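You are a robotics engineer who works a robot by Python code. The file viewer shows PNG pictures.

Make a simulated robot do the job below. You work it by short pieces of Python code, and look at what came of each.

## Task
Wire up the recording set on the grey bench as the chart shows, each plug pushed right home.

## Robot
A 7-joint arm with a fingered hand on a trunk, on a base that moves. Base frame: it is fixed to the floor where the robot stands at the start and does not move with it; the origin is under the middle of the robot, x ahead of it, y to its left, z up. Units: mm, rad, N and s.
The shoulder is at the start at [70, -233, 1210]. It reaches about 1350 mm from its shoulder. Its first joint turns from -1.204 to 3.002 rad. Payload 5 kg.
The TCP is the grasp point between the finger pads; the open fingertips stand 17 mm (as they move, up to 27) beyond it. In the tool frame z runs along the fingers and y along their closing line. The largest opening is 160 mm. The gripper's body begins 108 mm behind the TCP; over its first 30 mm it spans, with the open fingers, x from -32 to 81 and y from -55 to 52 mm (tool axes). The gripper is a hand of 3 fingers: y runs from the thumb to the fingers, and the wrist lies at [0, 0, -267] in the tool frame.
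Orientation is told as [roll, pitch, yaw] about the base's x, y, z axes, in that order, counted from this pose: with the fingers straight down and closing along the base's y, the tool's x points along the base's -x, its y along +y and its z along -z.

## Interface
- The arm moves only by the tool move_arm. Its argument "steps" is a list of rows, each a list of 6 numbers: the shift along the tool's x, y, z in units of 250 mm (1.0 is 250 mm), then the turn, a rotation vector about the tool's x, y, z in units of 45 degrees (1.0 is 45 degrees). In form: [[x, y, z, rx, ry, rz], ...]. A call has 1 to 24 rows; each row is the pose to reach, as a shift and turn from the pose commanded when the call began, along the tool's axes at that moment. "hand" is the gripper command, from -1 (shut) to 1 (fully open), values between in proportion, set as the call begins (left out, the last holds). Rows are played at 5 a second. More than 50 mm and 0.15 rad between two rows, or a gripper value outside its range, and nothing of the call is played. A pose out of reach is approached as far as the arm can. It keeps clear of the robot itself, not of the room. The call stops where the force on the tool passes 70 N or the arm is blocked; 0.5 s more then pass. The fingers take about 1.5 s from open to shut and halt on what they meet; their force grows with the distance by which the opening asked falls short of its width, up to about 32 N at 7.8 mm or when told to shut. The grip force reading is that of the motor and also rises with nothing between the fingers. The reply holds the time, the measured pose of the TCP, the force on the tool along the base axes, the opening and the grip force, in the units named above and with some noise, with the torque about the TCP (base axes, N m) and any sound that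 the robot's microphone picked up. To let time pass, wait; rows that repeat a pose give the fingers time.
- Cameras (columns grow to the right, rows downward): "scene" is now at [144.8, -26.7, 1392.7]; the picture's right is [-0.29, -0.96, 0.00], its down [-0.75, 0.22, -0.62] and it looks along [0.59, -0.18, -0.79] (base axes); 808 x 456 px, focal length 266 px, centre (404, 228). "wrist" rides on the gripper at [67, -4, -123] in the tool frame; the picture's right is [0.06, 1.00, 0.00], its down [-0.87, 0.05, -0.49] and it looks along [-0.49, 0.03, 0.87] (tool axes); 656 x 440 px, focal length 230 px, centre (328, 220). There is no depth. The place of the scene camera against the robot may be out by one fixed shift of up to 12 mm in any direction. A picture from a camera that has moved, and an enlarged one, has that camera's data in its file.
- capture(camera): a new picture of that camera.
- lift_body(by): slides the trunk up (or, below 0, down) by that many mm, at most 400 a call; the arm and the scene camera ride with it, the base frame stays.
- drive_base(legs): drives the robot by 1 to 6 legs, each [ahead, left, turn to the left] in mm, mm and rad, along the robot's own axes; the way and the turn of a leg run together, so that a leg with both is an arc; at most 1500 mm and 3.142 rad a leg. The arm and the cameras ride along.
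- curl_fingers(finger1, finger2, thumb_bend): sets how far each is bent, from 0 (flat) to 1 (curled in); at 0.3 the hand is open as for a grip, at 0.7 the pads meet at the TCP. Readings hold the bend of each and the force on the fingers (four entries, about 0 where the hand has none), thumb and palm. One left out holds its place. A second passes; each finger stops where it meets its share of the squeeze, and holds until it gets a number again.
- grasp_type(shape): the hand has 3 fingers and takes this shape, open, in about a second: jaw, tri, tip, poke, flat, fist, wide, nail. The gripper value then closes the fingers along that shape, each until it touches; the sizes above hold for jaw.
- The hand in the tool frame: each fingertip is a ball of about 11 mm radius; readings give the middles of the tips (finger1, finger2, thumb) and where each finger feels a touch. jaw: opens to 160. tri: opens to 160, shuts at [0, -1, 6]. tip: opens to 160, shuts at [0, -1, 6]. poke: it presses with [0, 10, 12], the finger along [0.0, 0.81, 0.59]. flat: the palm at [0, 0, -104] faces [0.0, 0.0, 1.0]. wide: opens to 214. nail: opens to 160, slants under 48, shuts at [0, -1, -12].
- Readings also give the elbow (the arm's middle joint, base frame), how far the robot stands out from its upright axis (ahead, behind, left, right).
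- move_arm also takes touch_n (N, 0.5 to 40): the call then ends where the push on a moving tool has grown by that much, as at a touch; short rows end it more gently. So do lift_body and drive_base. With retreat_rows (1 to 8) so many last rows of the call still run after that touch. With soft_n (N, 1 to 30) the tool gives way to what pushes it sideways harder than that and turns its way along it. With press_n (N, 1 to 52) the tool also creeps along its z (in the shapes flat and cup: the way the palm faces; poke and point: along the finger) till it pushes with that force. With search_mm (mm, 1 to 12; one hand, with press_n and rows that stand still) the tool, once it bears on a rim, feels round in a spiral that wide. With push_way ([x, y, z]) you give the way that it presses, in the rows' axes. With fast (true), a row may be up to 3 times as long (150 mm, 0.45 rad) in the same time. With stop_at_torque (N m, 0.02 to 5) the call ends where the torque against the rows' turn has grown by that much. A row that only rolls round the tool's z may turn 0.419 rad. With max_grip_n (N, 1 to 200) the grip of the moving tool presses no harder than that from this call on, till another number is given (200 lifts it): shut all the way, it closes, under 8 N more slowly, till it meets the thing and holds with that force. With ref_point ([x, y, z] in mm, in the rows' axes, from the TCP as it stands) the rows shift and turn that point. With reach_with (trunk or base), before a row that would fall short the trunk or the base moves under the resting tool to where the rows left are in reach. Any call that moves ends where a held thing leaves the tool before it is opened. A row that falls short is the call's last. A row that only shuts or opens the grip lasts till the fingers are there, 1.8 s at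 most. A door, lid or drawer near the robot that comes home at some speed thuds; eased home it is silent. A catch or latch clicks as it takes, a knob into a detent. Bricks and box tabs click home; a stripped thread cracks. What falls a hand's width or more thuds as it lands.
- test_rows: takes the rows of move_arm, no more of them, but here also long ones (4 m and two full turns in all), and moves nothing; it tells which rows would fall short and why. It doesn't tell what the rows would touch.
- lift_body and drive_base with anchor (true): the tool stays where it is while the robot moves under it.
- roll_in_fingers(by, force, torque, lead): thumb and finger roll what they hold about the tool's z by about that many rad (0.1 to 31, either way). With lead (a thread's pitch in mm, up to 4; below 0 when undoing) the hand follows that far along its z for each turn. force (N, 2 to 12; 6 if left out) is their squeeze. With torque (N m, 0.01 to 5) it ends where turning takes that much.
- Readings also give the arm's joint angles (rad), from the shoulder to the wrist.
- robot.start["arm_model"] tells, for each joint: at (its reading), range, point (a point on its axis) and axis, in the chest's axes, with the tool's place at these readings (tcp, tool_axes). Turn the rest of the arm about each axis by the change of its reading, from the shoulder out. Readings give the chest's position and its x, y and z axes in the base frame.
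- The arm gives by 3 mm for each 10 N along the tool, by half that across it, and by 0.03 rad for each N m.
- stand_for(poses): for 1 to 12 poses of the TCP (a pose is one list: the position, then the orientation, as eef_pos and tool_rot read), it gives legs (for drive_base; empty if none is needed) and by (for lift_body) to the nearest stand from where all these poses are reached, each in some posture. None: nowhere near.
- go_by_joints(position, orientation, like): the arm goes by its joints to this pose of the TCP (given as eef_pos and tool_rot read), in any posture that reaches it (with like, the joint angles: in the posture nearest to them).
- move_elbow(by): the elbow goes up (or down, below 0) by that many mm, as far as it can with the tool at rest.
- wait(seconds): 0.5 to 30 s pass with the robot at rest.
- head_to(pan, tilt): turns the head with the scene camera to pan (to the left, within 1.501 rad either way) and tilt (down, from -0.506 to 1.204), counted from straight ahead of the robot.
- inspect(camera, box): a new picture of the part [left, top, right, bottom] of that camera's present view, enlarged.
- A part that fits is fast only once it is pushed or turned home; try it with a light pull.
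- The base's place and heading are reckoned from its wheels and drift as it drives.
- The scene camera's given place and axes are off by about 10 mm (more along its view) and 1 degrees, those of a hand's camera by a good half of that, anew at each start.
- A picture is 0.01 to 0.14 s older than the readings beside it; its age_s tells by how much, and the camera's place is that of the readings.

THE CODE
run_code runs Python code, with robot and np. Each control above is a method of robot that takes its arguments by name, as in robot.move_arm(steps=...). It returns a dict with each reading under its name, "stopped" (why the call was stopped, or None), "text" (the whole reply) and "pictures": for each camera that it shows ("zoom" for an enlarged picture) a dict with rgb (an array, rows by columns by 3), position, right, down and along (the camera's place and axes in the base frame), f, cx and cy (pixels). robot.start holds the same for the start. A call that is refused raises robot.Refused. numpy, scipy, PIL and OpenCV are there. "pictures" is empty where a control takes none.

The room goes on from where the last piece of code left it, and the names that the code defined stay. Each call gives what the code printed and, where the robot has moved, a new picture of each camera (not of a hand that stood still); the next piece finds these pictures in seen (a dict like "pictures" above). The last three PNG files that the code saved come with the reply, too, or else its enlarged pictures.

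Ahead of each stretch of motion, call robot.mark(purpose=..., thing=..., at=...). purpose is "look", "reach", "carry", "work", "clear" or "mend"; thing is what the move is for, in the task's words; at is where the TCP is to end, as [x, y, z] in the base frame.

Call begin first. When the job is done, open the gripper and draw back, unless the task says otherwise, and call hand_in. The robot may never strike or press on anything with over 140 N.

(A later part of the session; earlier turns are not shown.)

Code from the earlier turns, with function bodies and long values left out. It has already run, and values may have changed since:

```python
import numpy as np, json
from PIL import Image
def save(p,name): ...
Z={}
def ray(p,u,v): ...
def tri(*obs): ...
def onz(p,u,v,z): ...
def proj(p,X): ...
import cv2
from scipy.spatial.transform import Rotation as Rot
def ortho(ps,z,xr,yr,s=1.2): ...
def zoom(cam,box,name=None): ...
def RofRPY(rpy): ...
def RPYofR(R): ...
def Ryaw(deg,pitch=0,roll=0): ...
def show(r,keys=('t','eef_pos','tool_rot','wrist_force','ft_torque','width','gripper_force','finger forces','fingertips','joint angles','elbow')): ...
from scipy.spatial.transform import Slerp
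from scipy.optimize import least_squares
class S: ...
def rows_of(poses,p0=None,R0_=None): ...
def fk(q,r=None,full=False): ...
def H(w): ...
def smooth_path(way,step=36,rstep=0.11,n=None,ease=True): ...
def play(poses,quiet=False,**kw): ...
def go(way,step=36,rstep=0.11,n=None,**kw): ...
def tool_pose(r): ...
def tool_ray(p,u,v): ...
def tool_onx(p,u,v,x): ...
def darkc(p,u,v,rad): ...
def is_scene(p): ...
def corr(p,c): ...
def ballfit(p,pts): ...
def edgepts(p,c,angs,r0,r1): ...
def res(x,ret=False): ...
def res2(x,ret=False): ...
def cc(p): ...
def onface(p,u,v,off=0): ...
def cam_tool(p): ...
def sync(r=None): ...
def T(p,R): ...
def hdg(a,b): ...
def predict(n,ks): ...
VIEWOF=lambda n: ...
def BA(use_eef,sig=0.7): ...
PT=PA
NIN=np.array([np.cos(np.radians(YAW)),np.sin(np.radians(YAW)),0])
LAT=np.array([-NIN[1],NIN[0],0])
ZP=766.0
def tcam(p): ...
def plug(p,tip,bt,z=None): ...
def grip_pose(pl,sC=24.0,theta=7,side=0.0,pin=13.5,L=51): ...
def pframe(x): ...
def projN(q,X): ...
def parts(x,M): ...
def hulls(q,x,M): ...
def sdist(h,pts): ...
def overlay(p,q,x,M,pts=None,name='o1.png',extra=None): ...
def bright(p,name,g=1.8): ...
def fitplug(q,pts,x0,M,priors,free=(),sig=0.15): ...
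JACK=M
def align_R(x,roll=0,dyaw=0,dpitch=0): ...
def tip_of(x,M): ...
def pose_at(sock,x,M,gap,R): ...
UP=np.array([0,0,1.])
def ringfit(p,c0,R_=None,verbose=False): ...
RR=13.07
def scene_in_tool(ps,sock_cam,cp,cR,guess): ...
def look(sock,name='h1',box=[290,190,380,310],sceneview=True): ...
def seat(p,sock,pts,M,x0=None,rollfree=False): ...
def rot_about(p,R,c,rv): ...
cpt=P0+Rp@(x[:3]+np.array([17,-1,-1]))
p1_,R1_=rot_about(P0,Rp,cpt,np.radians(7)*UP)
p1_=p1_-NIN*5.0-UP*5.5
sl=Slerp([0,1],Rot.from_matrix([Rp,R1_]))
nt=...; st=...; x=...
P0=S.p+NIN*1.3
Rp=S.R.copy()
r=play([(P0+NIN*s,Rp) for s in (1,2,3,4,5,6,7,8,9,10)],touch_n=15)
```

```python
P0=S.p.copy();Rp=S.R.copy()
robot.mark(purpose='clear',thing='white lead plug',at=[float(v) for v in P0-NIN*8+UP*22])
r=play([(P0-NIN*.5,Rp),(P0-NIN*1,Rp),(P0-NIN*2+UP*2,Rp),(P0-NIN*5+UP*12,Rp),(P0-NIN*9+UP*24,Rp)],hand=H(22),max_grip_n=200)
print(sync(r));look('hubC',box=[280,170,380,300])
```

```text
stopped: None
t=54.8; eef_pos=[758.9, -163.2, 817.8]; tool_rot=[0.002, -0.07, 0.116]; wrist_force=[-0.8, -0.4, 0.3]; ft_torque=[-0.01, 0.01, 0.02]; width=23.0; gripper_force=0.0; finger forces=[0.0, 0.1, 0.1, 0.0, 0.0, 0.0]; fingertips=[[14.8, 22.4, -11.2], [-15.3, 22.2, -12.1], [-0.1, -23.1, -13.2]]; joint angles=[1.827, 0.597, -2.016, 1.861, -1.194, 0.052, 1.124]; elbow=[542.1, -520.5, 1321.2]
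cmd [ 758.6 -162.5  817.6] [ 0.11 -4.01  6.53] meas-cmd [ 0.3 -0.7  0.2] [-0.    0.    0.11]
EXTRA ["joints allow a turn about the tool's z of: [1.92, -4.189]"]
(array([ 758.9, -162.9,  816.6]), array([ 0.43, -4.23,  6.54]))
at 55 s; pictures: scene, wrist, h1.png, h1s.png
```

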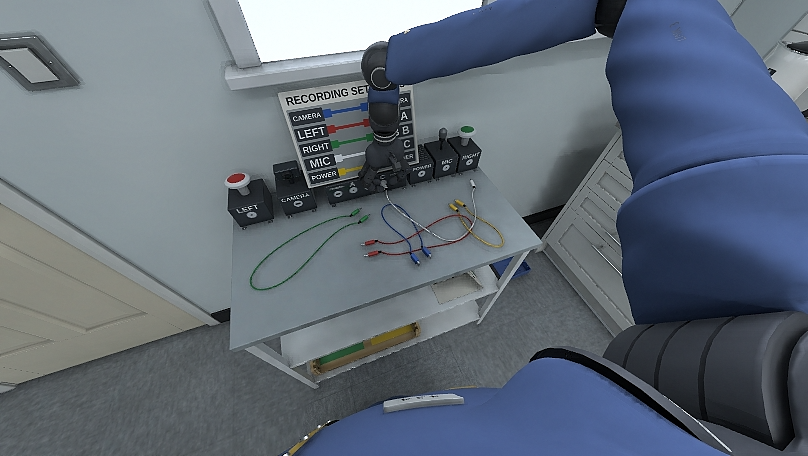

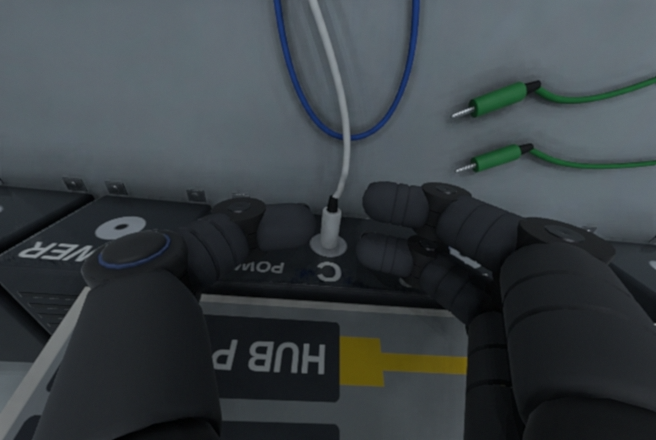

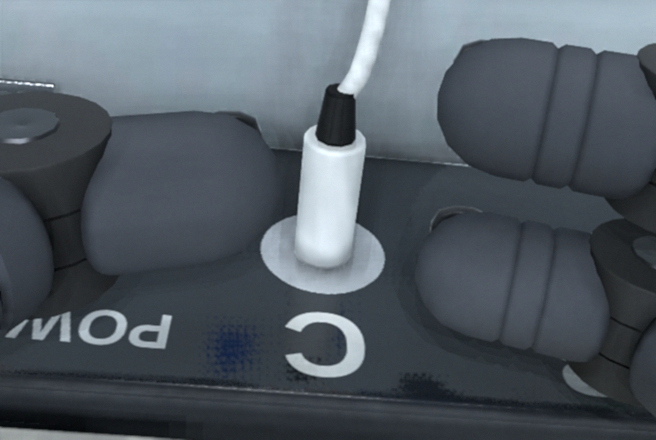

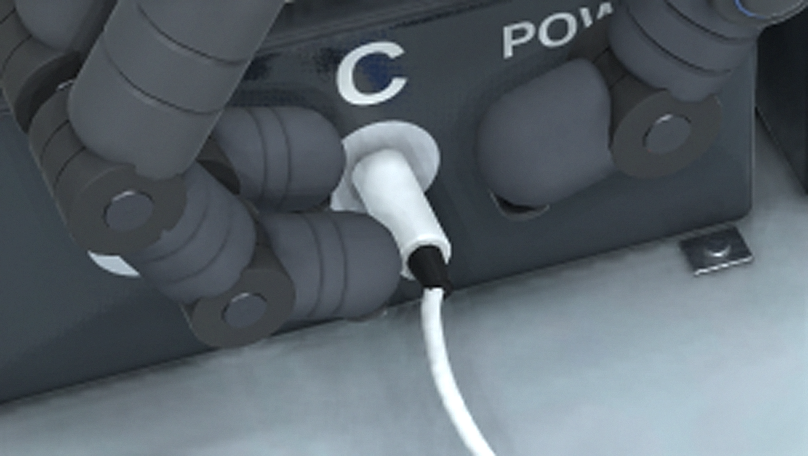

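```python
x,st,nt=seat(Z['h1'],'hubC',dict(body=[(322,268),(303,263),(342,264),(296,235),(300,185),(303,140),(365,143),(360,195),(311,127),(359,131)],boot=[(317,130),(323,92),(333,84),(355,120)]),JACK)
def survey(name='ortho.png',xr=(420,850),yr=(-560,320),s=1.25):
    ps=[cc(robot.capture(camera='scene')['pictures']['scene'])]
    for b in ([225,170,385,300],[330,160,470,280],[410,150,540,265]): ps.append(cc(zoom('scene',b)))
    Image.fromarray(ortho(ps,ZP,xr,yr,s)).save(name)
survey()
```

```text
ring pts 76 inliers 75 rms 0.049
socket in tool [-32.9  -2.5  17.1] shoulder [-33.   -2.5  17.1] angles [1.1 4.8] axis [3.  4.2] GAP -0.04 cost 5.3
at 55 s; pictures: o1.png, ortho.png
```

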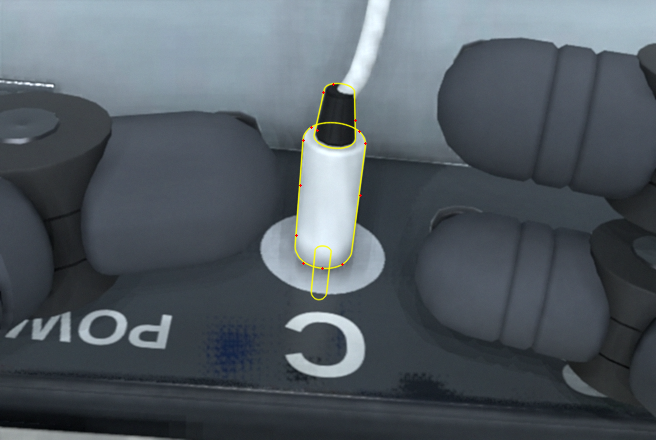

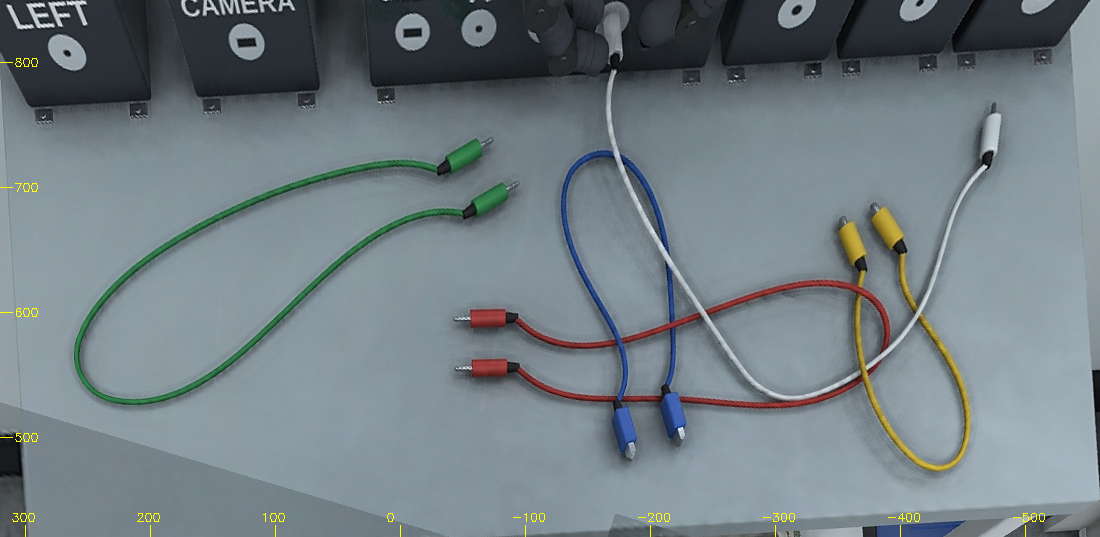

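```python
y1=plug(Z['v3b'],(429,356),(445,40));y2=plug(Z['v3b'],(197,418),(174,122))
def grip_pose(pl,sC=24.0,theta=0,side=0.0,fwd=0.0,Lb=38.4):
    a,b=pl;u=(a-b)/np.linalg.norm(a-b);n=np.array([-u[1],u[0],0])
    return b+(Lb-sC+fwd)*u+side*n,hdg(a,b)+theta
G,yw=grip_pose(y1,side=17.5,fwd=10,theta=0);print(G,yw)
robot.mark(purpose='reach',thing='yellow lead plug',at=[float(G[0]),float(G[1]),765])
sync()
r=go([T([728,-205,832],Ryaw(8,-2)),T([668,-315,818],Ryaw(yw)),T([G[0],G[1],792],Ryaw(yw))],step=32,hand=H(50))
print(sync(r));zoom('wrist',[215,100,465,290],'g1');bright(Z['g1'],'g1.png',1.5)
```

```text
tip [ 674.8 -352.1  766. ] boot [ 632.  -370.6  766. ] len 46.6 hdg 23.4
tip [ 691.7 -390.3  766. ] boot [ 648.3 -408.5  766. ] len 47.1 hdg 22.8
[ 647.4538758  -344.85533603  766.        ] 23.37607616803099
stopped: None
t=57.1; eef_pos=[647.4, -345.1, 793.7]; tool_rot=[-0.003, 0.011, 0.407]; wrist_force=[-0.2, 0.9, -0.3]; ft_torque=[-0.04, 0.01, -0.02]; width=49.7; gripper_force=0.0; finger forces=[0.1, 0.0, 0.0, 0.0, 0.0, 0.0]; fingertips=[[14.9, 35.8, -9.6], [-14.8, 34.5, -10.1], [-0.3, -37.1, -11.4]]; joint angles=[1.897, 0.93, -2.143, 2.058, -1.223, 0.028, 0.67]; elbow=[421.8, -664.5, 1306.9]
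cmd [ 647.1 -344.4  793. ] [-0.23  0.3  23.35] meas-cmd [ 0.3 -0.7  0.7] [-0.07  0.32 -0.03]
EXTRA ["joints allow a turn about the tool's z of: [2.269, -3.665]"]
(array([ 646.6, -343.4,  793.3]), array([-0.17,  0.55, 23.32]))
at 57 s; pictures: scene, wrist, g1.png
```

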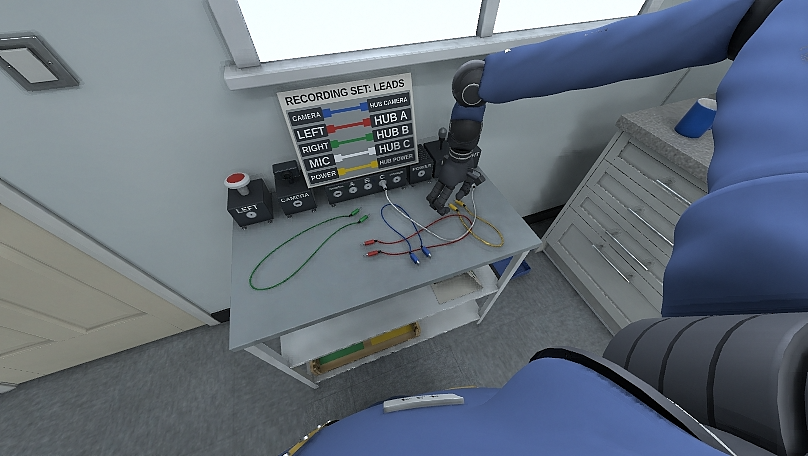

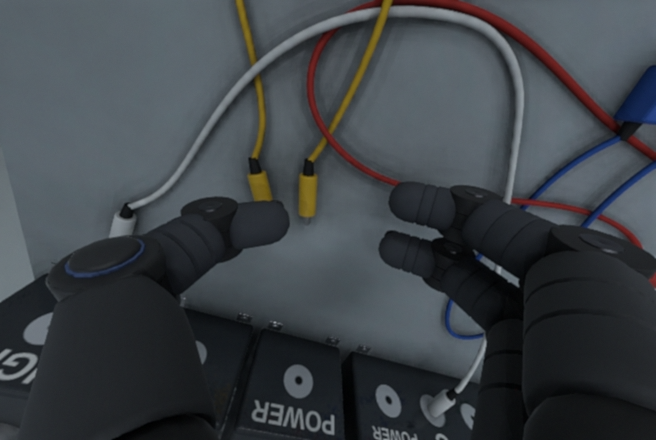

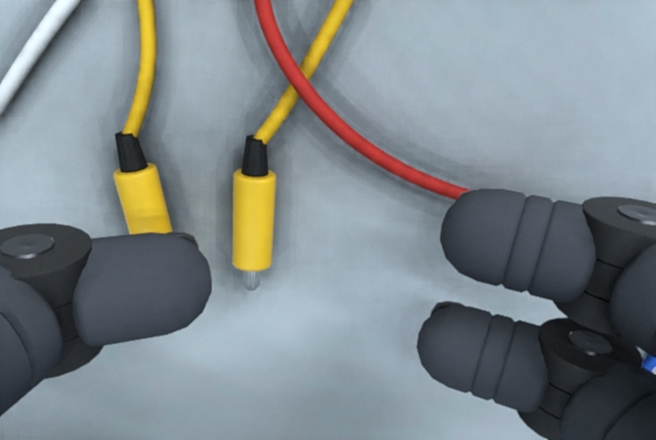

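```python
def intool(p,uv,z=None):
    X=onz(cc(p),*uv,ZP if z is None else z);cp,cR=cam_tool(p);return (cR.T@(X-cp))[:2].round(1)
g=Z['g1']
print('y1',intool(g,(251,290)),intool(g,(257,140)),'y2 boot',intool(g,(127,136)),intool(g,(150,230)))
print('red',[intool(g,uv,762).tolist() for uv in [(275,40),(300,85),(345,131),(400,168),(460,194)]])
y1=plug(g,(251,290),(257,140))
def toolview(p,name='tv.png',z=None,xr=(-70,70),yr=(-100,100),s=4,tips=None,dz=(0,0)):
    q=cc(p);cp,cR=cam_tool(p);z=763 if z is None else z
    xs=xr[1]-np.arange(int((xr[1]-xr[0])*s))/s;ys=yr[0]+np.arange(int((yr[1]-yr[0])*s))/s
    ex=cR[:,0]*[1,1,0];ey=cR[:,1]*[1,1,0];X=np.array([cp[0],cp[1],z])+xs[:,None,None]*ex+ys[None,:,None]*ey
    uv=projN(q,X).astype(np.float32)-.5;im=cv2.remap(p['rgb'],uv[...,0],uv[...,1],cv2.INTER_LINEAR);im=np.clip(im*1.5,0,255).astype(np.uint8)
    for t in (tips or S.last['fingertips']):
        c=(int((t[1]+dz[1]-yr[0])*s),int((xr[1]-t[0]-dz[0])*s));cv2.circle(im,c,int(10.5*s),(0,255,255),1)
    for v in range(-100,101,20):
        cv2.putText(im,str(v),(int((v-yr[0])*s)-8,12),0,.4,(255,255,0),1);cv2.putText(im,str(v),(0,int((xr[1]-v)*s)+4),0,.4,(255,255,0),1)
    Image.fromarray(im).save(name)
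toolview(g)
```

```text
y1 [-24.1 -18.8] [ 23.3 -17.8] y2 boot [ 22.4 -52.9] [ -5.1 -48.9]
red [[48.1, -13.8], [37.5, -6.9], [26.0, 6.3], [16.4, 23.1], [9.6, 41.8]]
tip [ 676.  -351.3  766. ] boot [ 632.1 -369.1  766. ] len 47.4 hdg 22.1
at 57 s; pictures: tv.png
```

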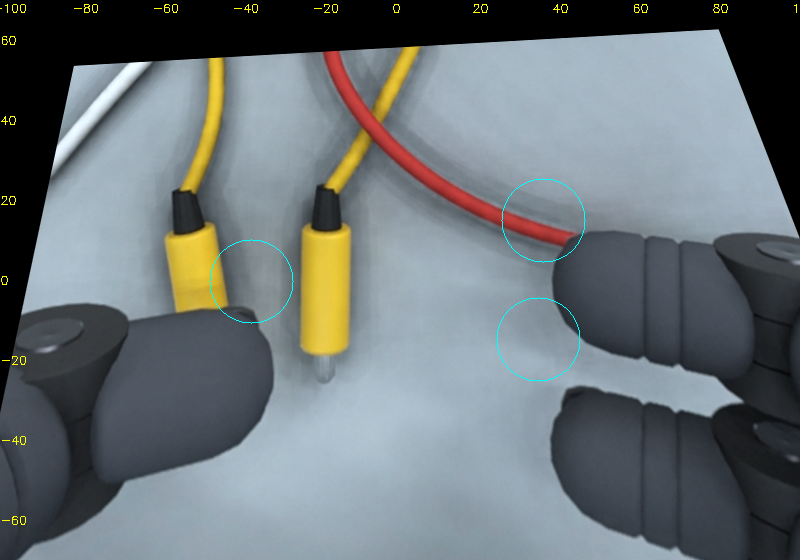

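```python
cp,cR=cam_tool(g);Gc=cp+cR[:,0]*1.6-cR[:,1]*3.3;Gp=Gc+S.dp;Rg=Ryaw(-4.7)
robot.mark(purpose='reach',thing='yellow lead plug',at=[float(Gp[0]),float(Gp[1]),761])
P0=S.p.copy()
poses=[(np.r_[P0[:2]+(Gp[:2]-P0[:2])*s,z],Ryaw(23.35-28*s)) for s,z in ((.2,790),(.45,786),(.7,782),(.9,777),(1,772),(1,768),(1,765),(1,763.2))]
r=play(poses,touch_n=4)
P0=S.p.copy();ty=Rg[:,1];dz=760.5-P0[2]
r=play([(P0+ty*a+[0,0,b*dz],Rg) for a,b in ((3,0),(6,.4),(8,.8),(9,1),(9,1))],hand=H(24))
print(sync(r));zoom('wrist',[235,130,445,300],'g1');bright(Z['g1'],'g1.png',1.5);toolview(Z['g1'])
```

```text
stopped: None
t=59.2; eef_pos=[646.4, -348.8, 764.2]; tool_rot=[0.004, 0.009, -0.08]; wrist_force=[0.5, -0.9, -0.6]; ft_torque=[-0.01, -0.01, 0.0]; width=49.7; gripper_force=0.0; finger forces=[0.1, 0.1, 0.0, 0.0, 0.0, 0.0]; fingertips=[[14.9, 35.8, -9.6], [-14.8, 34.5, -10.1], [-0.3, -37.1, -11.4]]; joint angles=[1.838, 0.942, -2.135, 2.039, -1.196, -0.01, 1.129]; elbow=[419.9, -667.7, 1286.7]
cmd [ 647.  -348.1  763.2] [ 0.    0.   -4.65] meas-cmd [-0.6 -0.7  1. ] [0.27 0.5  0.07]
EXTRA ["joints allow a turn about the tool's z of: [1.92, -4.189]"]
stopped: None
t=60.7; eef_pos=[648.7, -339.9, 760.4]; tool_rot=[0.004, 0.009, -0.08]; wrist_force=[-0.4, 0.1, -0.2]; ft_torque=[-0.02, 0.03, -0.01]; width=21.0; gripper_force=0.1; finger forces=[0.1, 0.0, 0.0, 0.0, 0.0, 0.0]; fingertips=[[14.8, 21.5, -11.8], [-14.7, 21.5, -12.9], [0.5, -21.8, -14.2]]; joint angles=[1.827, 0.929, -2.129, 2.037, -1.192, -0.014, 1.143]; elbow=[425.4, -661.4, 1285.9]
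cmd [ 647.7 -339.1  760.5] [ 0.   0.  -4.7] meas-cmd [ 1.  -0.8 -0.1] [0.27 0.5  0.12]
EXTRA ["joints allow a turn about the tool's z of: [1.92, -4.189]"]
(array([ 648.3, -339.9,  759.7]), array([ 0.13,  0.35, -4.5 ]))
at 61 s; pictures: scene, wrist, g1.png, tv.png
```

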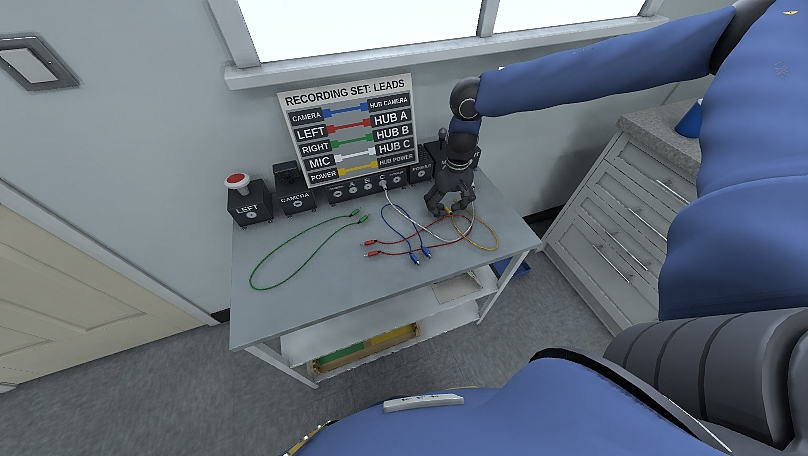

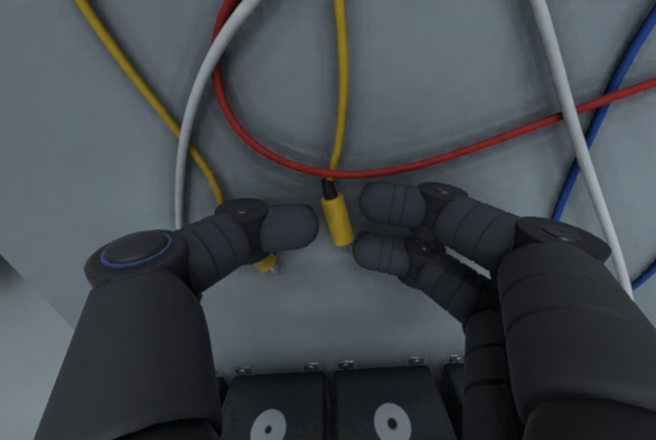

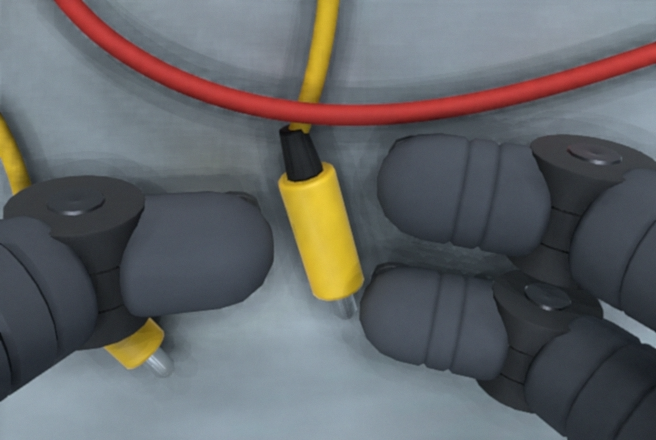

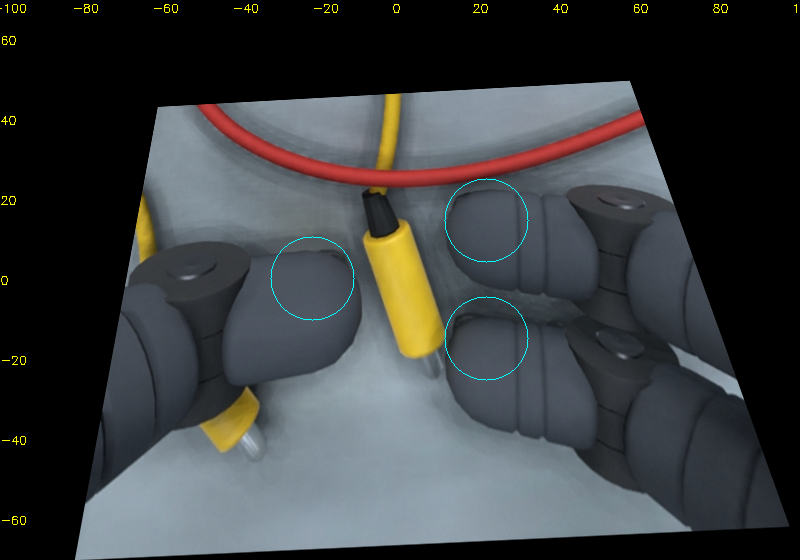

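```python
g=Z['g1'];q=tcam(g);zt=S.cp[2]-765.7
pts=dict(body=[(279,186),(296,240),(313,293),(333,170),(348,225),(363,280),(335,299),(327,163),(283,175)],pin=[(335,305),(340,315),(356,300),(349,319)],boot=[(280,135),(287,175),(308,135),(322,168),(284,126)])
x,DC,c=fitplug(q,pts,np.r_[onz(q,337,280,zt),-0.35,0],dict(JACK,pin=9.5,pr=2.6),lambda x,M:[(x[2]-zt)/.1,x[4]/.002],free=('pin','pr','L','r','bl'))
print(x[:3].round(1),np.degrees(x[3:]).round(1),{k:round(v,2) for k,v in DC.items()},c);overlay(g,q,x,DC,pts,'o2.png')
def regrip_target(x,theta,sh=-23.8,yc=-1.0):
    """hand pose that puts the plug's middle where wanted, at this theta"""
    c,u,n,w=pframe(x);mid=S.p+S.R@(c-14*u)
    Rn=Rot.from_rotvec(UP*(np.radians(theta)-x[3])).as_matrix()@S.R
    want=np.array([sh+14,yc,(c-14*u)[2]]);p=mid-Rn@want;p[2]=S.p[2];return p,Rn
pg,Rg=regrip_target(x,np.degrees(x[3])+8,yc=0.5);print(pg-S.p,np.degrees(RPYofR(Rg)))
```

```text
[-13.    5.4  -6. ] [-19.7  -0. ] {'pin': np.float64(9.34), 'pr': np.float64(2.42), 'L': np.float64(28.42), 'r': np.float64(5.8), 'bl': np.float64(9.99), 'br0': np.float64(3.94), 'br1': np.float64(2.76), 'bev': 0.9} 12.181305855933168
[-9.90449428 -0.33872385  0.        ] [0.  0.  3.3]
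at 61 s; pictures: o2.png
```

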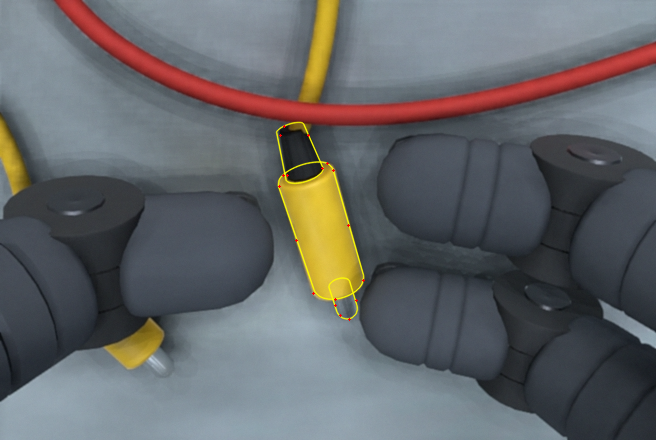

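```python
DC=dict(JACK,pin=9.3,pr=2.6)
pg,Rg=regrip_target(x,np.degrees(x[3])+9,sh=-24.6,yc=0.0)
robot.mark(purpose='reach',thing='yellow lead plug',at=[float(pg[0]),float(pg[1]),759.5])
def interp(pa,Ra,pb,Rb,ss):
    sl=Slerp([0,1],Rot.from_matrix([Ra,Rb]));return [(pa+(pb-pa)*s,sl(s).as_matrix()) for s in ss]
r=play(interp(S.p,S.R,pg,Rg,(.35,.75,1,1,1)),press_n=3)
r=play([(S.p,S.R)]*6,hand=-1,max_grip_n=5,press_n=3)
print(sync(r));zoom('wrist',[285,165,395,290],'h1');bright(Z['h1'],'h1.png',1.5)
```

```text
stopped: None
t=61.8; eef_pos=[636.5, -339.9, 759.8]; tool_rot=[0.001, 0.004, 0.074]; wrist_force=[1.3, 0.1, 1.8]; ft_torque=[-0.01, 0.01, 0.0]; width=22.8; gripper_force=0.0; finger forces=[0.7, 0.2, 0.0, 0.0, 2.0, 0.1]; fingertips=[[15.1, 22.1, -11.6], [-15.1, 22.0, -11.6], [0.2, -24.1, -13.2]]; joint angles=[1.827, 0.935, -2.135, 2.063, -1.192, -0.033, 1.004]; elbow=[420.5, -666.4, 1282.1]
cmd [ 636.5 -339.9  759.8] [0.06 0.23 4.24] meas-cmd [0. 0. 0.] [0. 0. 0.]
EXTRA ['mean force: [0.4, -0.39, 2.68]', 'touch: [[13.1, 18.8, -0.7], -, [-0.6, -23.0, -1.7]]', "joints allow a turn about the tool's z of: [1.92, -4.014]"]
stopped: None
t=63.5; eef_pos=[636.2, -339.9, 759.6]; tool_rot=[0.001, 0.005, 0.073]; wrist_force=[-0.4, -0.2, 3.4]; ft_torque=[-0.01, -0.01, 0.03]; width=7.7; gripper_force=5.3; finger forces=[0.7, 2.1, 0.0, 0.1, 3.1, 0.0]; fingertips=[[14.5, 6.1, -12.0], [-15.2, 17.0, -11.8], [0.0, -17.8, -14.3]]; joint angles=[1.827, 0.935, -2.135, 2.063, -1.192, -0.031, 1.004]; elbow=[420.5, -666.4, 1282.1]
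cmd [ 636.2 -339.9  759.6] [0.06 0.29 4.18] meas-cmd [0. 0. 0.] [0. 0. 0.]
EXTRA ['mean force: [0.22, 0.28, 3.03]', 'touch: [[15.4, 5.6, -2.1], [-16.3, 12.9, -4.8], [0.1, -12.0, -7.6]]', "joints allow a turn about the tool's z of: [1.92, -4.014]"]
(array([ 637.6, -339.1,  756.8]), array([0.02, 0.16, 4.19]))
at 64 s; pictures: scene, wrist, h1.png
```

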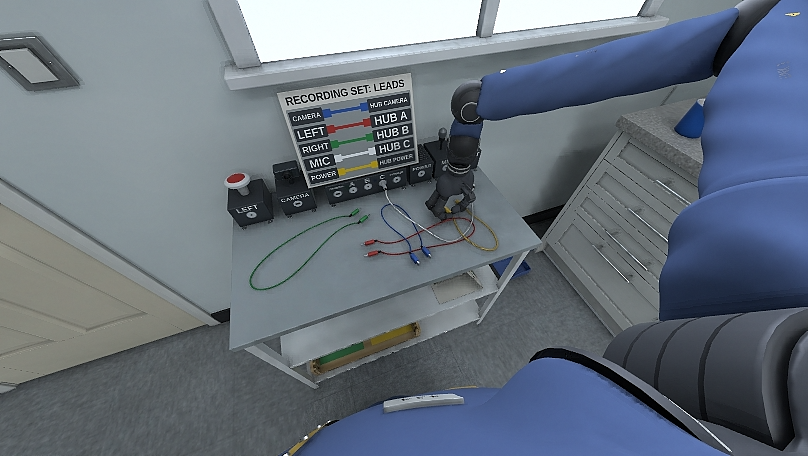

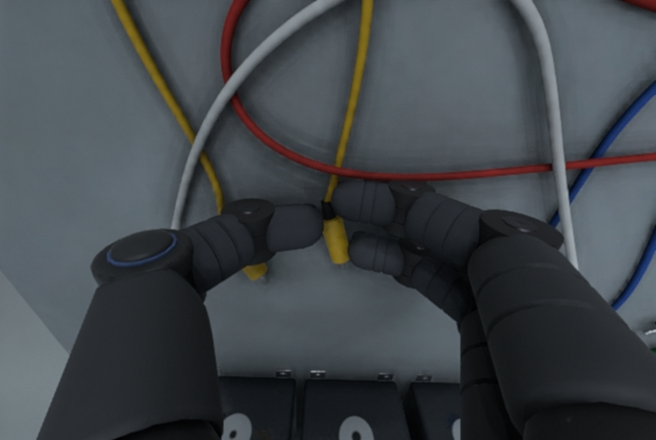

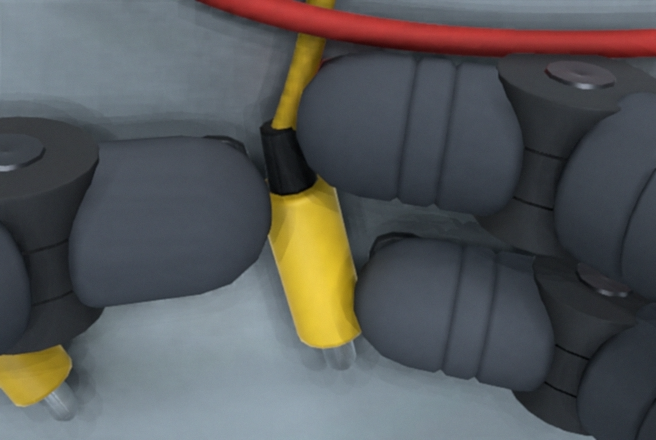

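```python
P0=S.p.copy()
robot.mark(purpose='carry',thing='yellow lead plug',at=[750,-212,798])
r=play([(P0+d,S.R) for d in ([0,0,0],[0,0,0],[0,0,1],[0,0,6],[1,1,14],[5,6,24],[14,18,34],[26,34,40],[32,42,42])],hand=-1,max_grip_n=16)
print(sync(r));zoom('wrist',[305,190,365,275],'h1');bright(Z['h1'],'h1.png',1.6)
```

```text
stopped: None
t=65.8; eef_pos=[669.9, -299.4, 799.7]; tool_rot=[0.001, 0.005, 0.073]; wrist_force=[-0.7, 0.5, 0.3]; ft_torque=[0.0, -0.06, -0.02]; width=1.7; gripper_force=15.7; finger forces=[3.0, 6.5, 0.0, 0.0, 14.7, 0.0]; fingertips=[[14.7, 6.0, -11.0], [-14.9, 13.9, -12.5], [-0.4, -14.5, -14.2]]; joint angles=[1.861, 0.852, -2.089, 2.026, -1.227, 0.042, 1.059]; elbow=[453.7, -635.8, 1307.9]
cmd [ 668.2 -297.9  801.6] [0.06 0.29 4.18] meas-cmd [ 1.7 -1.5 -1.9] [0. 0. 0.]
EXTRA ['touch: [[12.0, -1.4, -6.8], [-18.7, 6.2, -4.0], [-0.8, -6.8, -5.6]]', "joints allow a turn about the tool's z of: [1.92, -4.014]"]
(array([ 668.4, -298.6,  798.5]), array([0.06, 0.2 , 4.18]))
at 66 s; pictures: scene, wrist, h1.png
```

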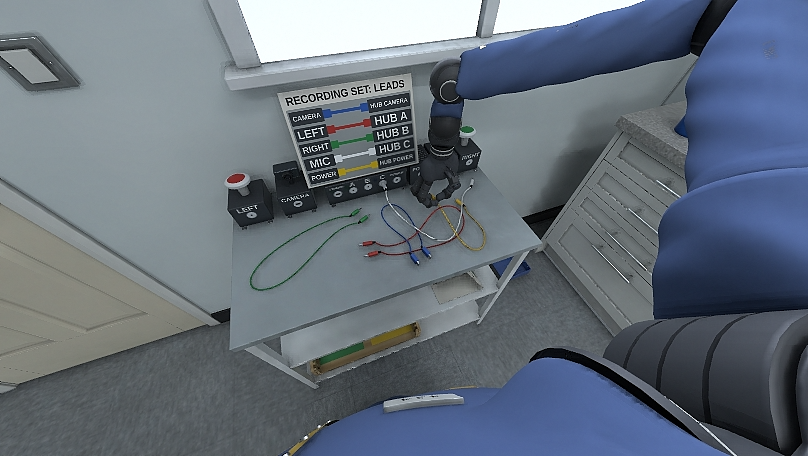

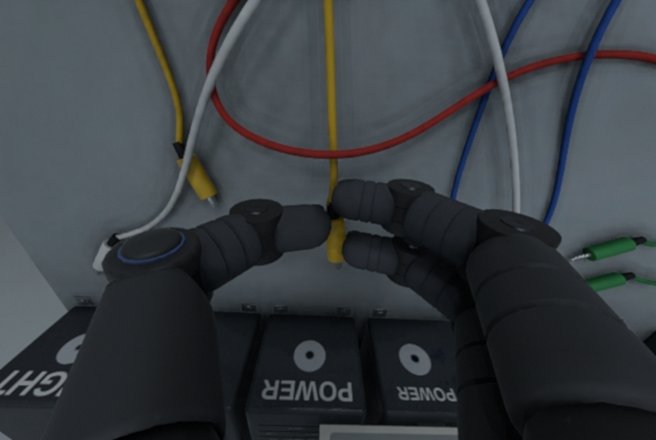

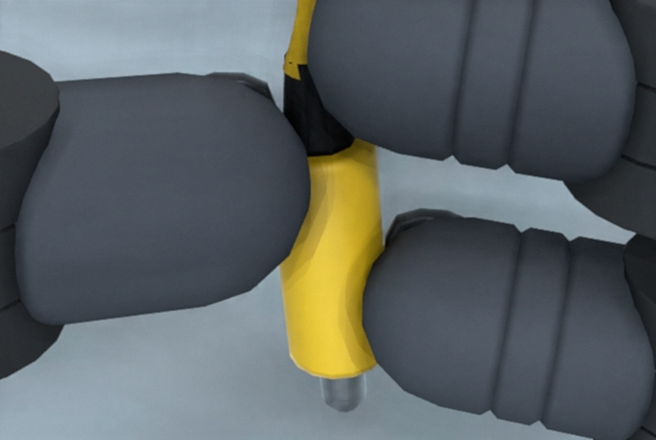

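```python
def fitheld(p,pts,M,z0=-3.6,sg=1.0,x0=None):
    q=tcam(p)
    x0=np.r_[-24,0,z0,-0.07,0.03] if x0 is None else x0
    x,_,c=fitplug(q,pts,x0,M,lambda x,M:[(x[2]-17*np.sin(x[4])-z0)/sg,(x[4]-0.03)/0.1]+([x[5]/0.1] if len(x)>5 else []))
    print('shoulder',x[:3].round(1),'angles',np.degrees(x[3:]).round(1),'tip',tip_of(x,M).round(1),'cost',round(c,1));overlay(p,q,x,M,pts);return x
pts=dict(body=[(282,272),(290,352),(305,371),(340,377),(368,372),(377,150),(382,230)],pin=[(321,385),(325,400),(367,385),(363,402),(345,411)],boot=[(284,75),(283,105),(288,62),(322,156)])
XP=fitheld(Z['h1'],pts,DC,z0=-4.2)
```

```text
shoulder [-26.4   2.4  -5.3] angles [-8.8 -0.3] tip [-35.6   3.8  -5.3] cost 6.6
at 66 s; pictures: o1.png
```

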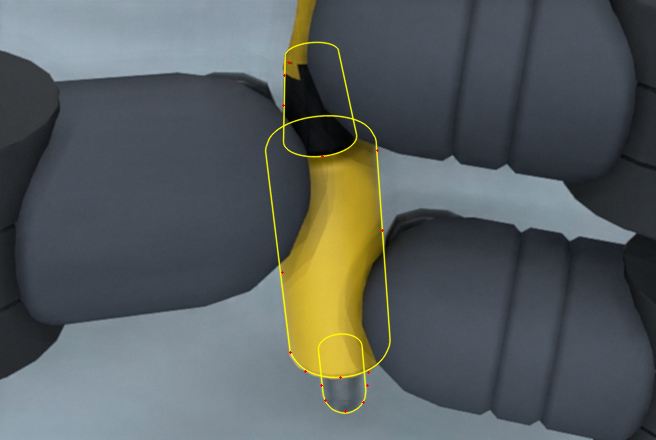

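```python
Ri=align_R(XP,roll=8,dyaw=2)
pp,_=pose_at(PT['hubP'],XP,DC,8,Ri);print(pp,np.degrees(RPYofR(Ri)))
robot.mark(purpose='carry',thing='yellow lead plug',at=[float(v) for v in pp])
r=go([T(pp-NIN*26+[0,-18,6],Ri),T(pp,Ri)],step=22)
print(sync(r))
def offset(p,sock,x,M):
    sk=ringfit(p,PT[sock],verbose=True);cp,cR=cam_tool(p);d=sk-(cp+cR@tip_of(x,M));u=cR@pframe(x)[1]
    print('socket - tip: in, left, up',np.array([d@NIN,d@LAT,d[2]]).round(2),'plug axis left, up (deg)',np.degrees([u@LAT,u[2]]).round(1));return sk,d
def check(sock,x,M):
    look(sock);sk,d=offset(Z['h1'],sock,x,M);cp,cR=cam_tool(Z['h1']);overlay(Z['h1'],tcam(Z['h1']),x,M)
    try:
        qs=scene_in_tool(Z['h1s'],sk,cp,cR,proj(cc(Z['h1s']),PT[sock]));overlay(Z['h1s'],qs,x,M,name='o2.png')
    except Exception as e: print(e);qs=None
    return sk,d,qs
sk,d,qs=check('hubP',XP,DC)
```

```text
[ 752.82486544 -212.98411138  797.47824507] [ 7.86487886  1.4970287  -3.09371237]
stopped: None
t=68.2; eef_pos=[752.8, -212.6, 798.1]; tool_rot=[0.134, 0.033, -0.054]; wrist_force=[-1.3, 0.6, -0.5]; ft_torque=[-0.05, 0.01, 0.0]; width=1.7; gripper_force=15.8; finger forces=[3.2, 6.3, 0.0, 0.1, 14.8, 0.0]; fingertips=[[14.7, 6.0, -11.0], [-14.9, 13.9, -12.5], [-0.4, -14.5, -14.2]]; joint angles=[1.777, 0.723, -1.998, 1.813, -1.147, 0.161, 1.138]; elbow=[507.8, -577.6, 1290.9]
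cmd [ 752.7 -212.3  800.6] [ 7.86  1.58 -3.09] meas-cmd [ 0.1 -0.3 -2.5] [-0.16  0.32  0.  ]
EXTRA ['touch: [[11.5, -0.9, -7.1], [-18.7, 5.8, -4.6], [0.1, -7.5, -6.5]]', "joints allow a turn about the tool's z of: [1.92, -4.189]"]
(array([ 754.7, -212.8,  797.2]), array([ 7.58,  1.74, -3.06]))
ring pts 83 inliers 83 rms 0.039
socket - tip: in, left, up [ 7.16 -1.09 -0.13] plug axis left, up (deg) [ 2.1 -0.3]
at 69 s; pictures: scene, wrist, h1s.png, o1.png, o2.png
```

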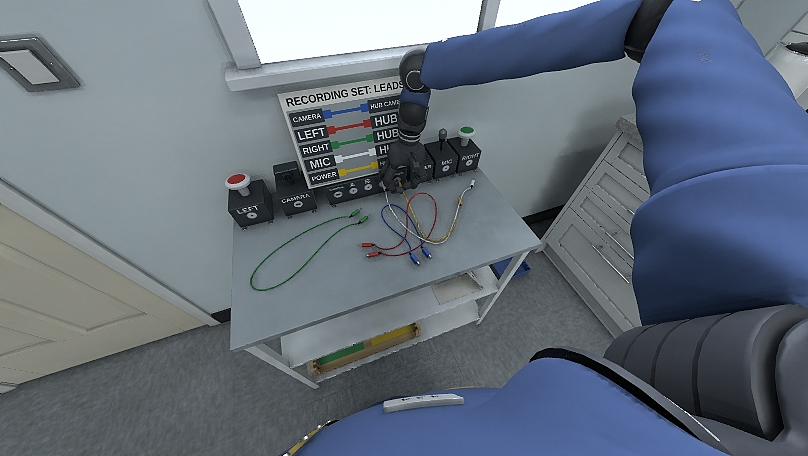

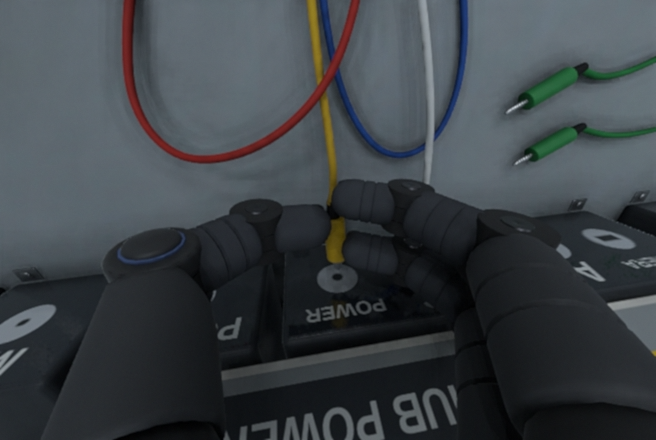

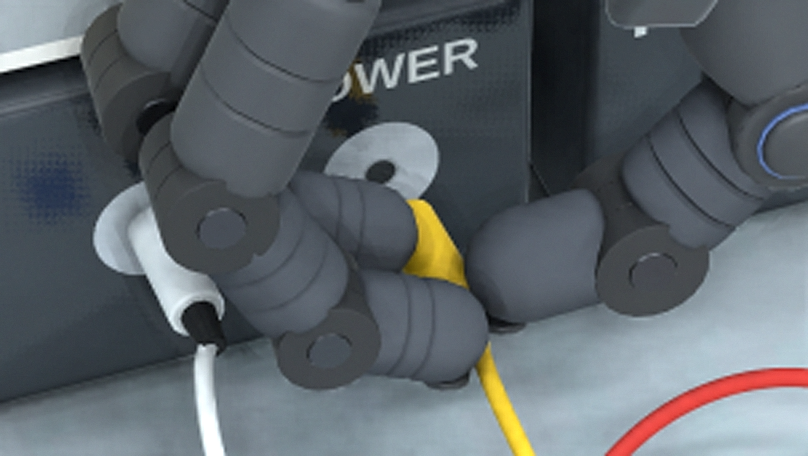

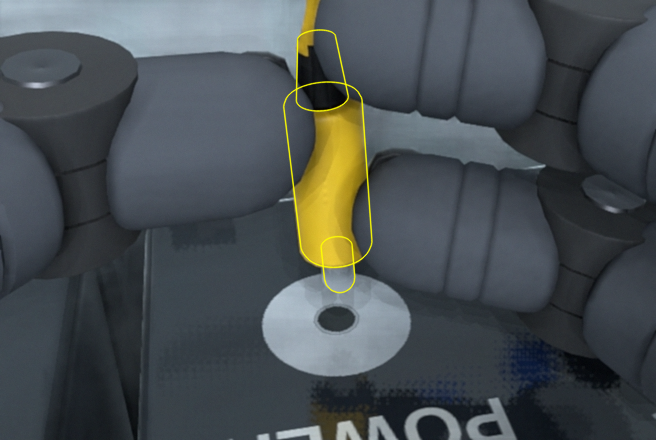

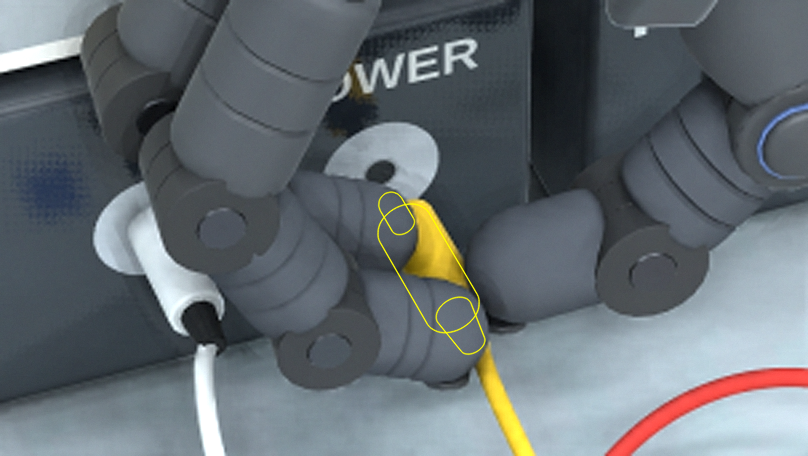

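```python
def fit2(views,x0,M,z0=-4.2,sg=1.5):
    def f(x):
        out=[]
        for q,pts,sig in views:
            hs=hulls(q,x,M);d=np.linalg.norm(x[:3]-q['position'])/q['f']
            out+=[sdist(hs[k],P)*d/sig for k,P in pts.items()]
        return np.concatenate(out+[[(x[2]-17*np.sin(x[4])-z0)/sg,(x[4]-0.03)/0.1]]+([[x[5]/0.1]] if len(x)>5 else []))
    sc=np.r_[[1,1,1],[0.03]*(len(x0)-3)]
    s=least_squares(lambda d:f(x0+(d-100)*sc),np.full(len(x0),100.),diff_step=3e-4,loss='soft_l1');x=x0+(s.x-100)*sc
    print('shoulder',x[:3].round(1),'angles',np.degrees(x[3:]).round(1),'tip',tip_of(x,M).round(1),'cost',round(s.cost,1));return x
def snap(p,q,x,M,part,sel,win=5,n=60,minstep=10):
    """edge points near the model's outline, inside the given boxes"""
    h=hulls(q,x,M)[part];h=np.vstack([h,h[:1]]);L=np.r_[0,np.cumsum(np.linalg.norm(np.diff(h,axis=0),axis=1))]
    im=cv2.GaussianBlur(p['rgb'].astype(np.float32),(0,0),0.8);out=[]
    for s in np.linspace(0,L[-1],n,endpoint=False):
        P=lambda s:np.array([np.interp(s%L[-1],L,h[:,0]),np.interp(s%L[-1],L,h[:,1])])
        c=P(s)
        if not any(b[0]<=c[0]<=b[2] and b[1]<=c[1]<=b[3] for b in sel): continue
        t=P(s+2)-P(s-2);nn=np.array([t[1],-t[0]])/np.linalg.norm(t);rr=np.arange(-win,win+.01,.25);uv=(c+np.outer(rr,nn)-.5).astype(np.float32)
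        v=cv2.remap(im,uv[None,:,0],uv[None,:,1],cv2.INTER_LINEAR)[0];g=np.linalg.norm(v[8:]-v[:-8],axis=1);i=np.argmax(g)
        if g[i]>minstep and 0<i<len(g)-1: out.append(tuple(c+nn*rr[i+4]))
    return out
qw=tcam(Z['h1'])
pw=dict(body=snap(Z['h1'],qw,XP,DC,'body',[(285,198,318,275),(318,255,356,275),(350,115,375,160)]),pin=snap(Z['h1'],qw,XP,DC,'pin',[(315,272,360,300)],n=30,minstep=5),boot=[(297,62),(297,80),(324,110)])
ps_=dict(body=snap(Z['h1s'],qs,XP,DC,'body',[(412,190,470,262)],win=7))
x2=fit2([(qw,pw,.15),(qs,ps_,.2)],XP,DC)
overlay(Z['h1'],qw,x2,DC,pw);overlay(Z['h1s'],qs,x2,DC,ps_,'o2.png');sk,d=offset(Z['h1'],'hubP',x2,DC)
```

```text
shoulder [-24.9   2.   -7.2] angles [-8.4  0.6] tip [-34.1   3.3  -7.1] cost 18.8
ring pts 83 inliers 83 rms 0.039
socket - tip: in, left, up [ 8.67 -0.59 -1.84] plug axis left, up (deg) [ 1.9 -1.2]
at 69 s; pictures: o1.png, o2.png
```

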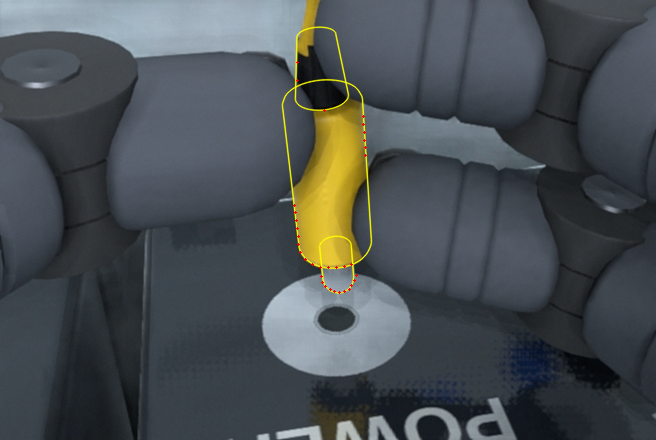

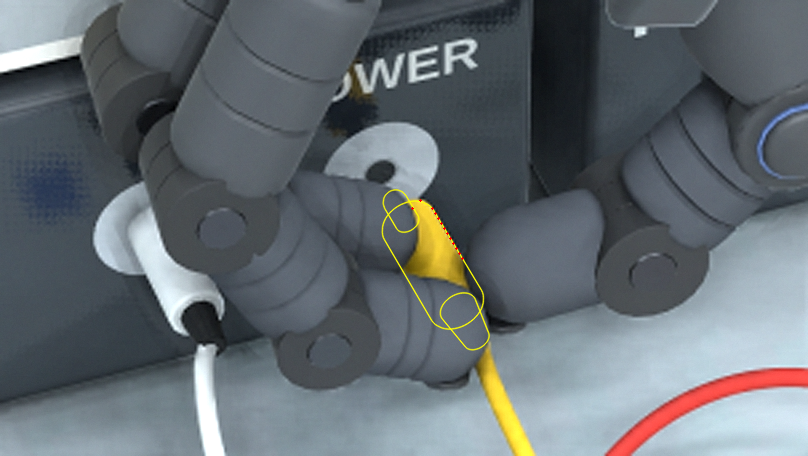

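```python
def scene_in_tool(ps,sock_cam,cp,cR,ob):
    q=cc(ps);o,d=ray(q,*ob);v=sock_cam-o;q['position']=q['position']+(v-d*(v@d))
    t=dict(q);t['position']=cR.T@(q['position']-cp)
    for k in ('right','down','along'): t[k]=cR.T@q[k]
    return t
def scene_hole(ps,sock):
    q=cc(ps);c=ringfit_s(ps,PT[sock]);return proj(q,c)
def ringfit_s(p,c0):
    q=cc(p);g=cv2.GaussianBlur(p['rgb'].astype(np.float32).mean(2),(0,0),1.0);c=np.array(c0,float)
    an=np.linspace(0,2*np.pi,90,endpoint=False);D=np.outer(np.cos(an),LAT)+np.outer(np.sin(an),UP)
    for win in (4.5,2.0,1.2):
        rr=np.arange(RR-win,RR+win,0.04);E=[];Wt=[]
        for d in D:
            uv=projN(q,c+np.outer(rr,d)).astype(np.float32)-.5
            s=cv2.remap(g,uv[None,:,0],uv[None,:,1],cv2.INTER_LINEAR)[0];dd=s[:-16]-s[16:];i=np.argmax(dd);E.append(c+d*rr[i+8]);Wt.append(dd[i])
        E=np.array(E)[np.array(Wt)>0.5*np.percentile(Wt,80)]
        f=lambda y:np.linalg.norm(E-(c+y[0]*LAT+y[1]*UP),axis=1)-RR
        y=least_squares(f,[0,0],loss='cauchy',f_scale=0.2).x;c=c+y[0]*LAT+y[1]*UP
    return c
print(darkc(Z['h1s'],*proj(cc(Z['h1s']),PT['hubP']),0.0045*Z['h1s']['f']),scene_hole(Z['h1s'],'hubP'))
cp,cR=cam_tool(Z['h1']);qs=scene_in_tool(Z['h1s'],sk,cp,cR,scene_hole(Z['h1s'],'hubP'))
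x2=fit2([(qw,pw,.25),(qs,ps_,.3)],XP,DC,sg=0.8)
overlay(Z['h1s'],qs,x2,DC,ps_,'o2.png');sk,d=offset(Z['h1'],'hubP',x2,DC)
x3=fit2([(qw,pw,.25)],XP,DC,sg=0.8)
```

```text
(np.float64(380.15), np.float64(174.48)) [380.36874394 171.7576169 ]
shoulder [-25.5   2.   -6.5] angles [-8.4  0.2] tip [-34.7   3.4  -6.5] cost 12.0
ring pts 83 inliers 83 rms 0.039
socket - tip: in, left, up [ 8.1  -0.67 -1.23] plug axis left, up (deg) [ 1.8 -0.8]
shoulder [-26.3   2.1  -5.6] angles [-8.3 -0.5] tip [-35.5   3.5  -5.7] cost 5.6
at 69 s; pictures: o2.png
```

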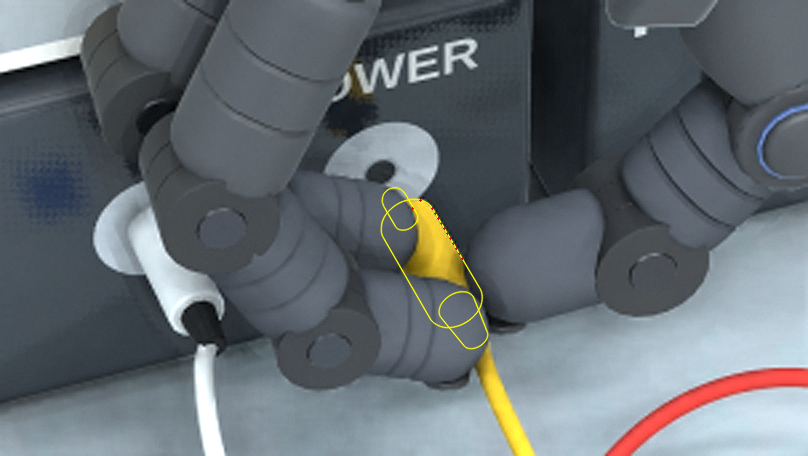

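```python
XP=(x2+x3)/2
P0=S.p+LAT*-0.8+UP*-0.7;Rp=S.R.copy();din=7.7
robot.mark(purpose='work',thing='yellow lead plug',at=[float(v) for v in P0+NIN*(din+9.3)])
r=play([(P0+NIN*s,Rp) for s in (2.5,5,7,8.5,10,11.2)],touch_n=5)
print(sync(r));look('hubP',sceneview=False)
```

```text
stopped: stopped in row 6: the force on the tool changed by as much as was asked; the commanded pose now lies on the row's line, as far along as the tool got
t=71.2; eef_pos=[761.7, -211.8, 797.7]; tool_rot=[0.131, 0.029, -0.053]; wrist_force=[0.2, 0.1, -1.2]; ft_torque=[0.03, -0.01, 0.0]; width=1.0; gripper_force=15.7; finger forces=[2.5, 7.1, 0.0, 0.0, 16.4, 0.0]; fingertips=[[14.7, 6.0, -11.0], [-14.9, 13.9, -12.5], [-0.4, -14.5, -14.2]]; joint angles=[1.787, 0.712, -2.014, 1.794, -1.138, 0.173, 1.131]; elbow=[511.1, -576.3, 1294.5]
cmd [ 761.7 -211.8  797.7] [ 7.51  1.66 -3.04] meas-cmd [0. 0. 0.] [0. 0. 0.]
EXTRA ['touch: [[11.9, -1.0, -5.8], [-18.6, 6.0, -4.1], [0.0, -7.6, -6.2]]', "joints allow a turn about the tool's z of: [1.92, -4.189]", "stopped in row 6: the force on the tool changed by as much as was asked; the commanded pose now lies on the row's line, as far along as the tool got"]
(array([ 762.3, -211.2,  797.2]), array([ 7.65,  1.59, -3.06]))
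at 71 s; pictures: scene, wrist, h1.png
```

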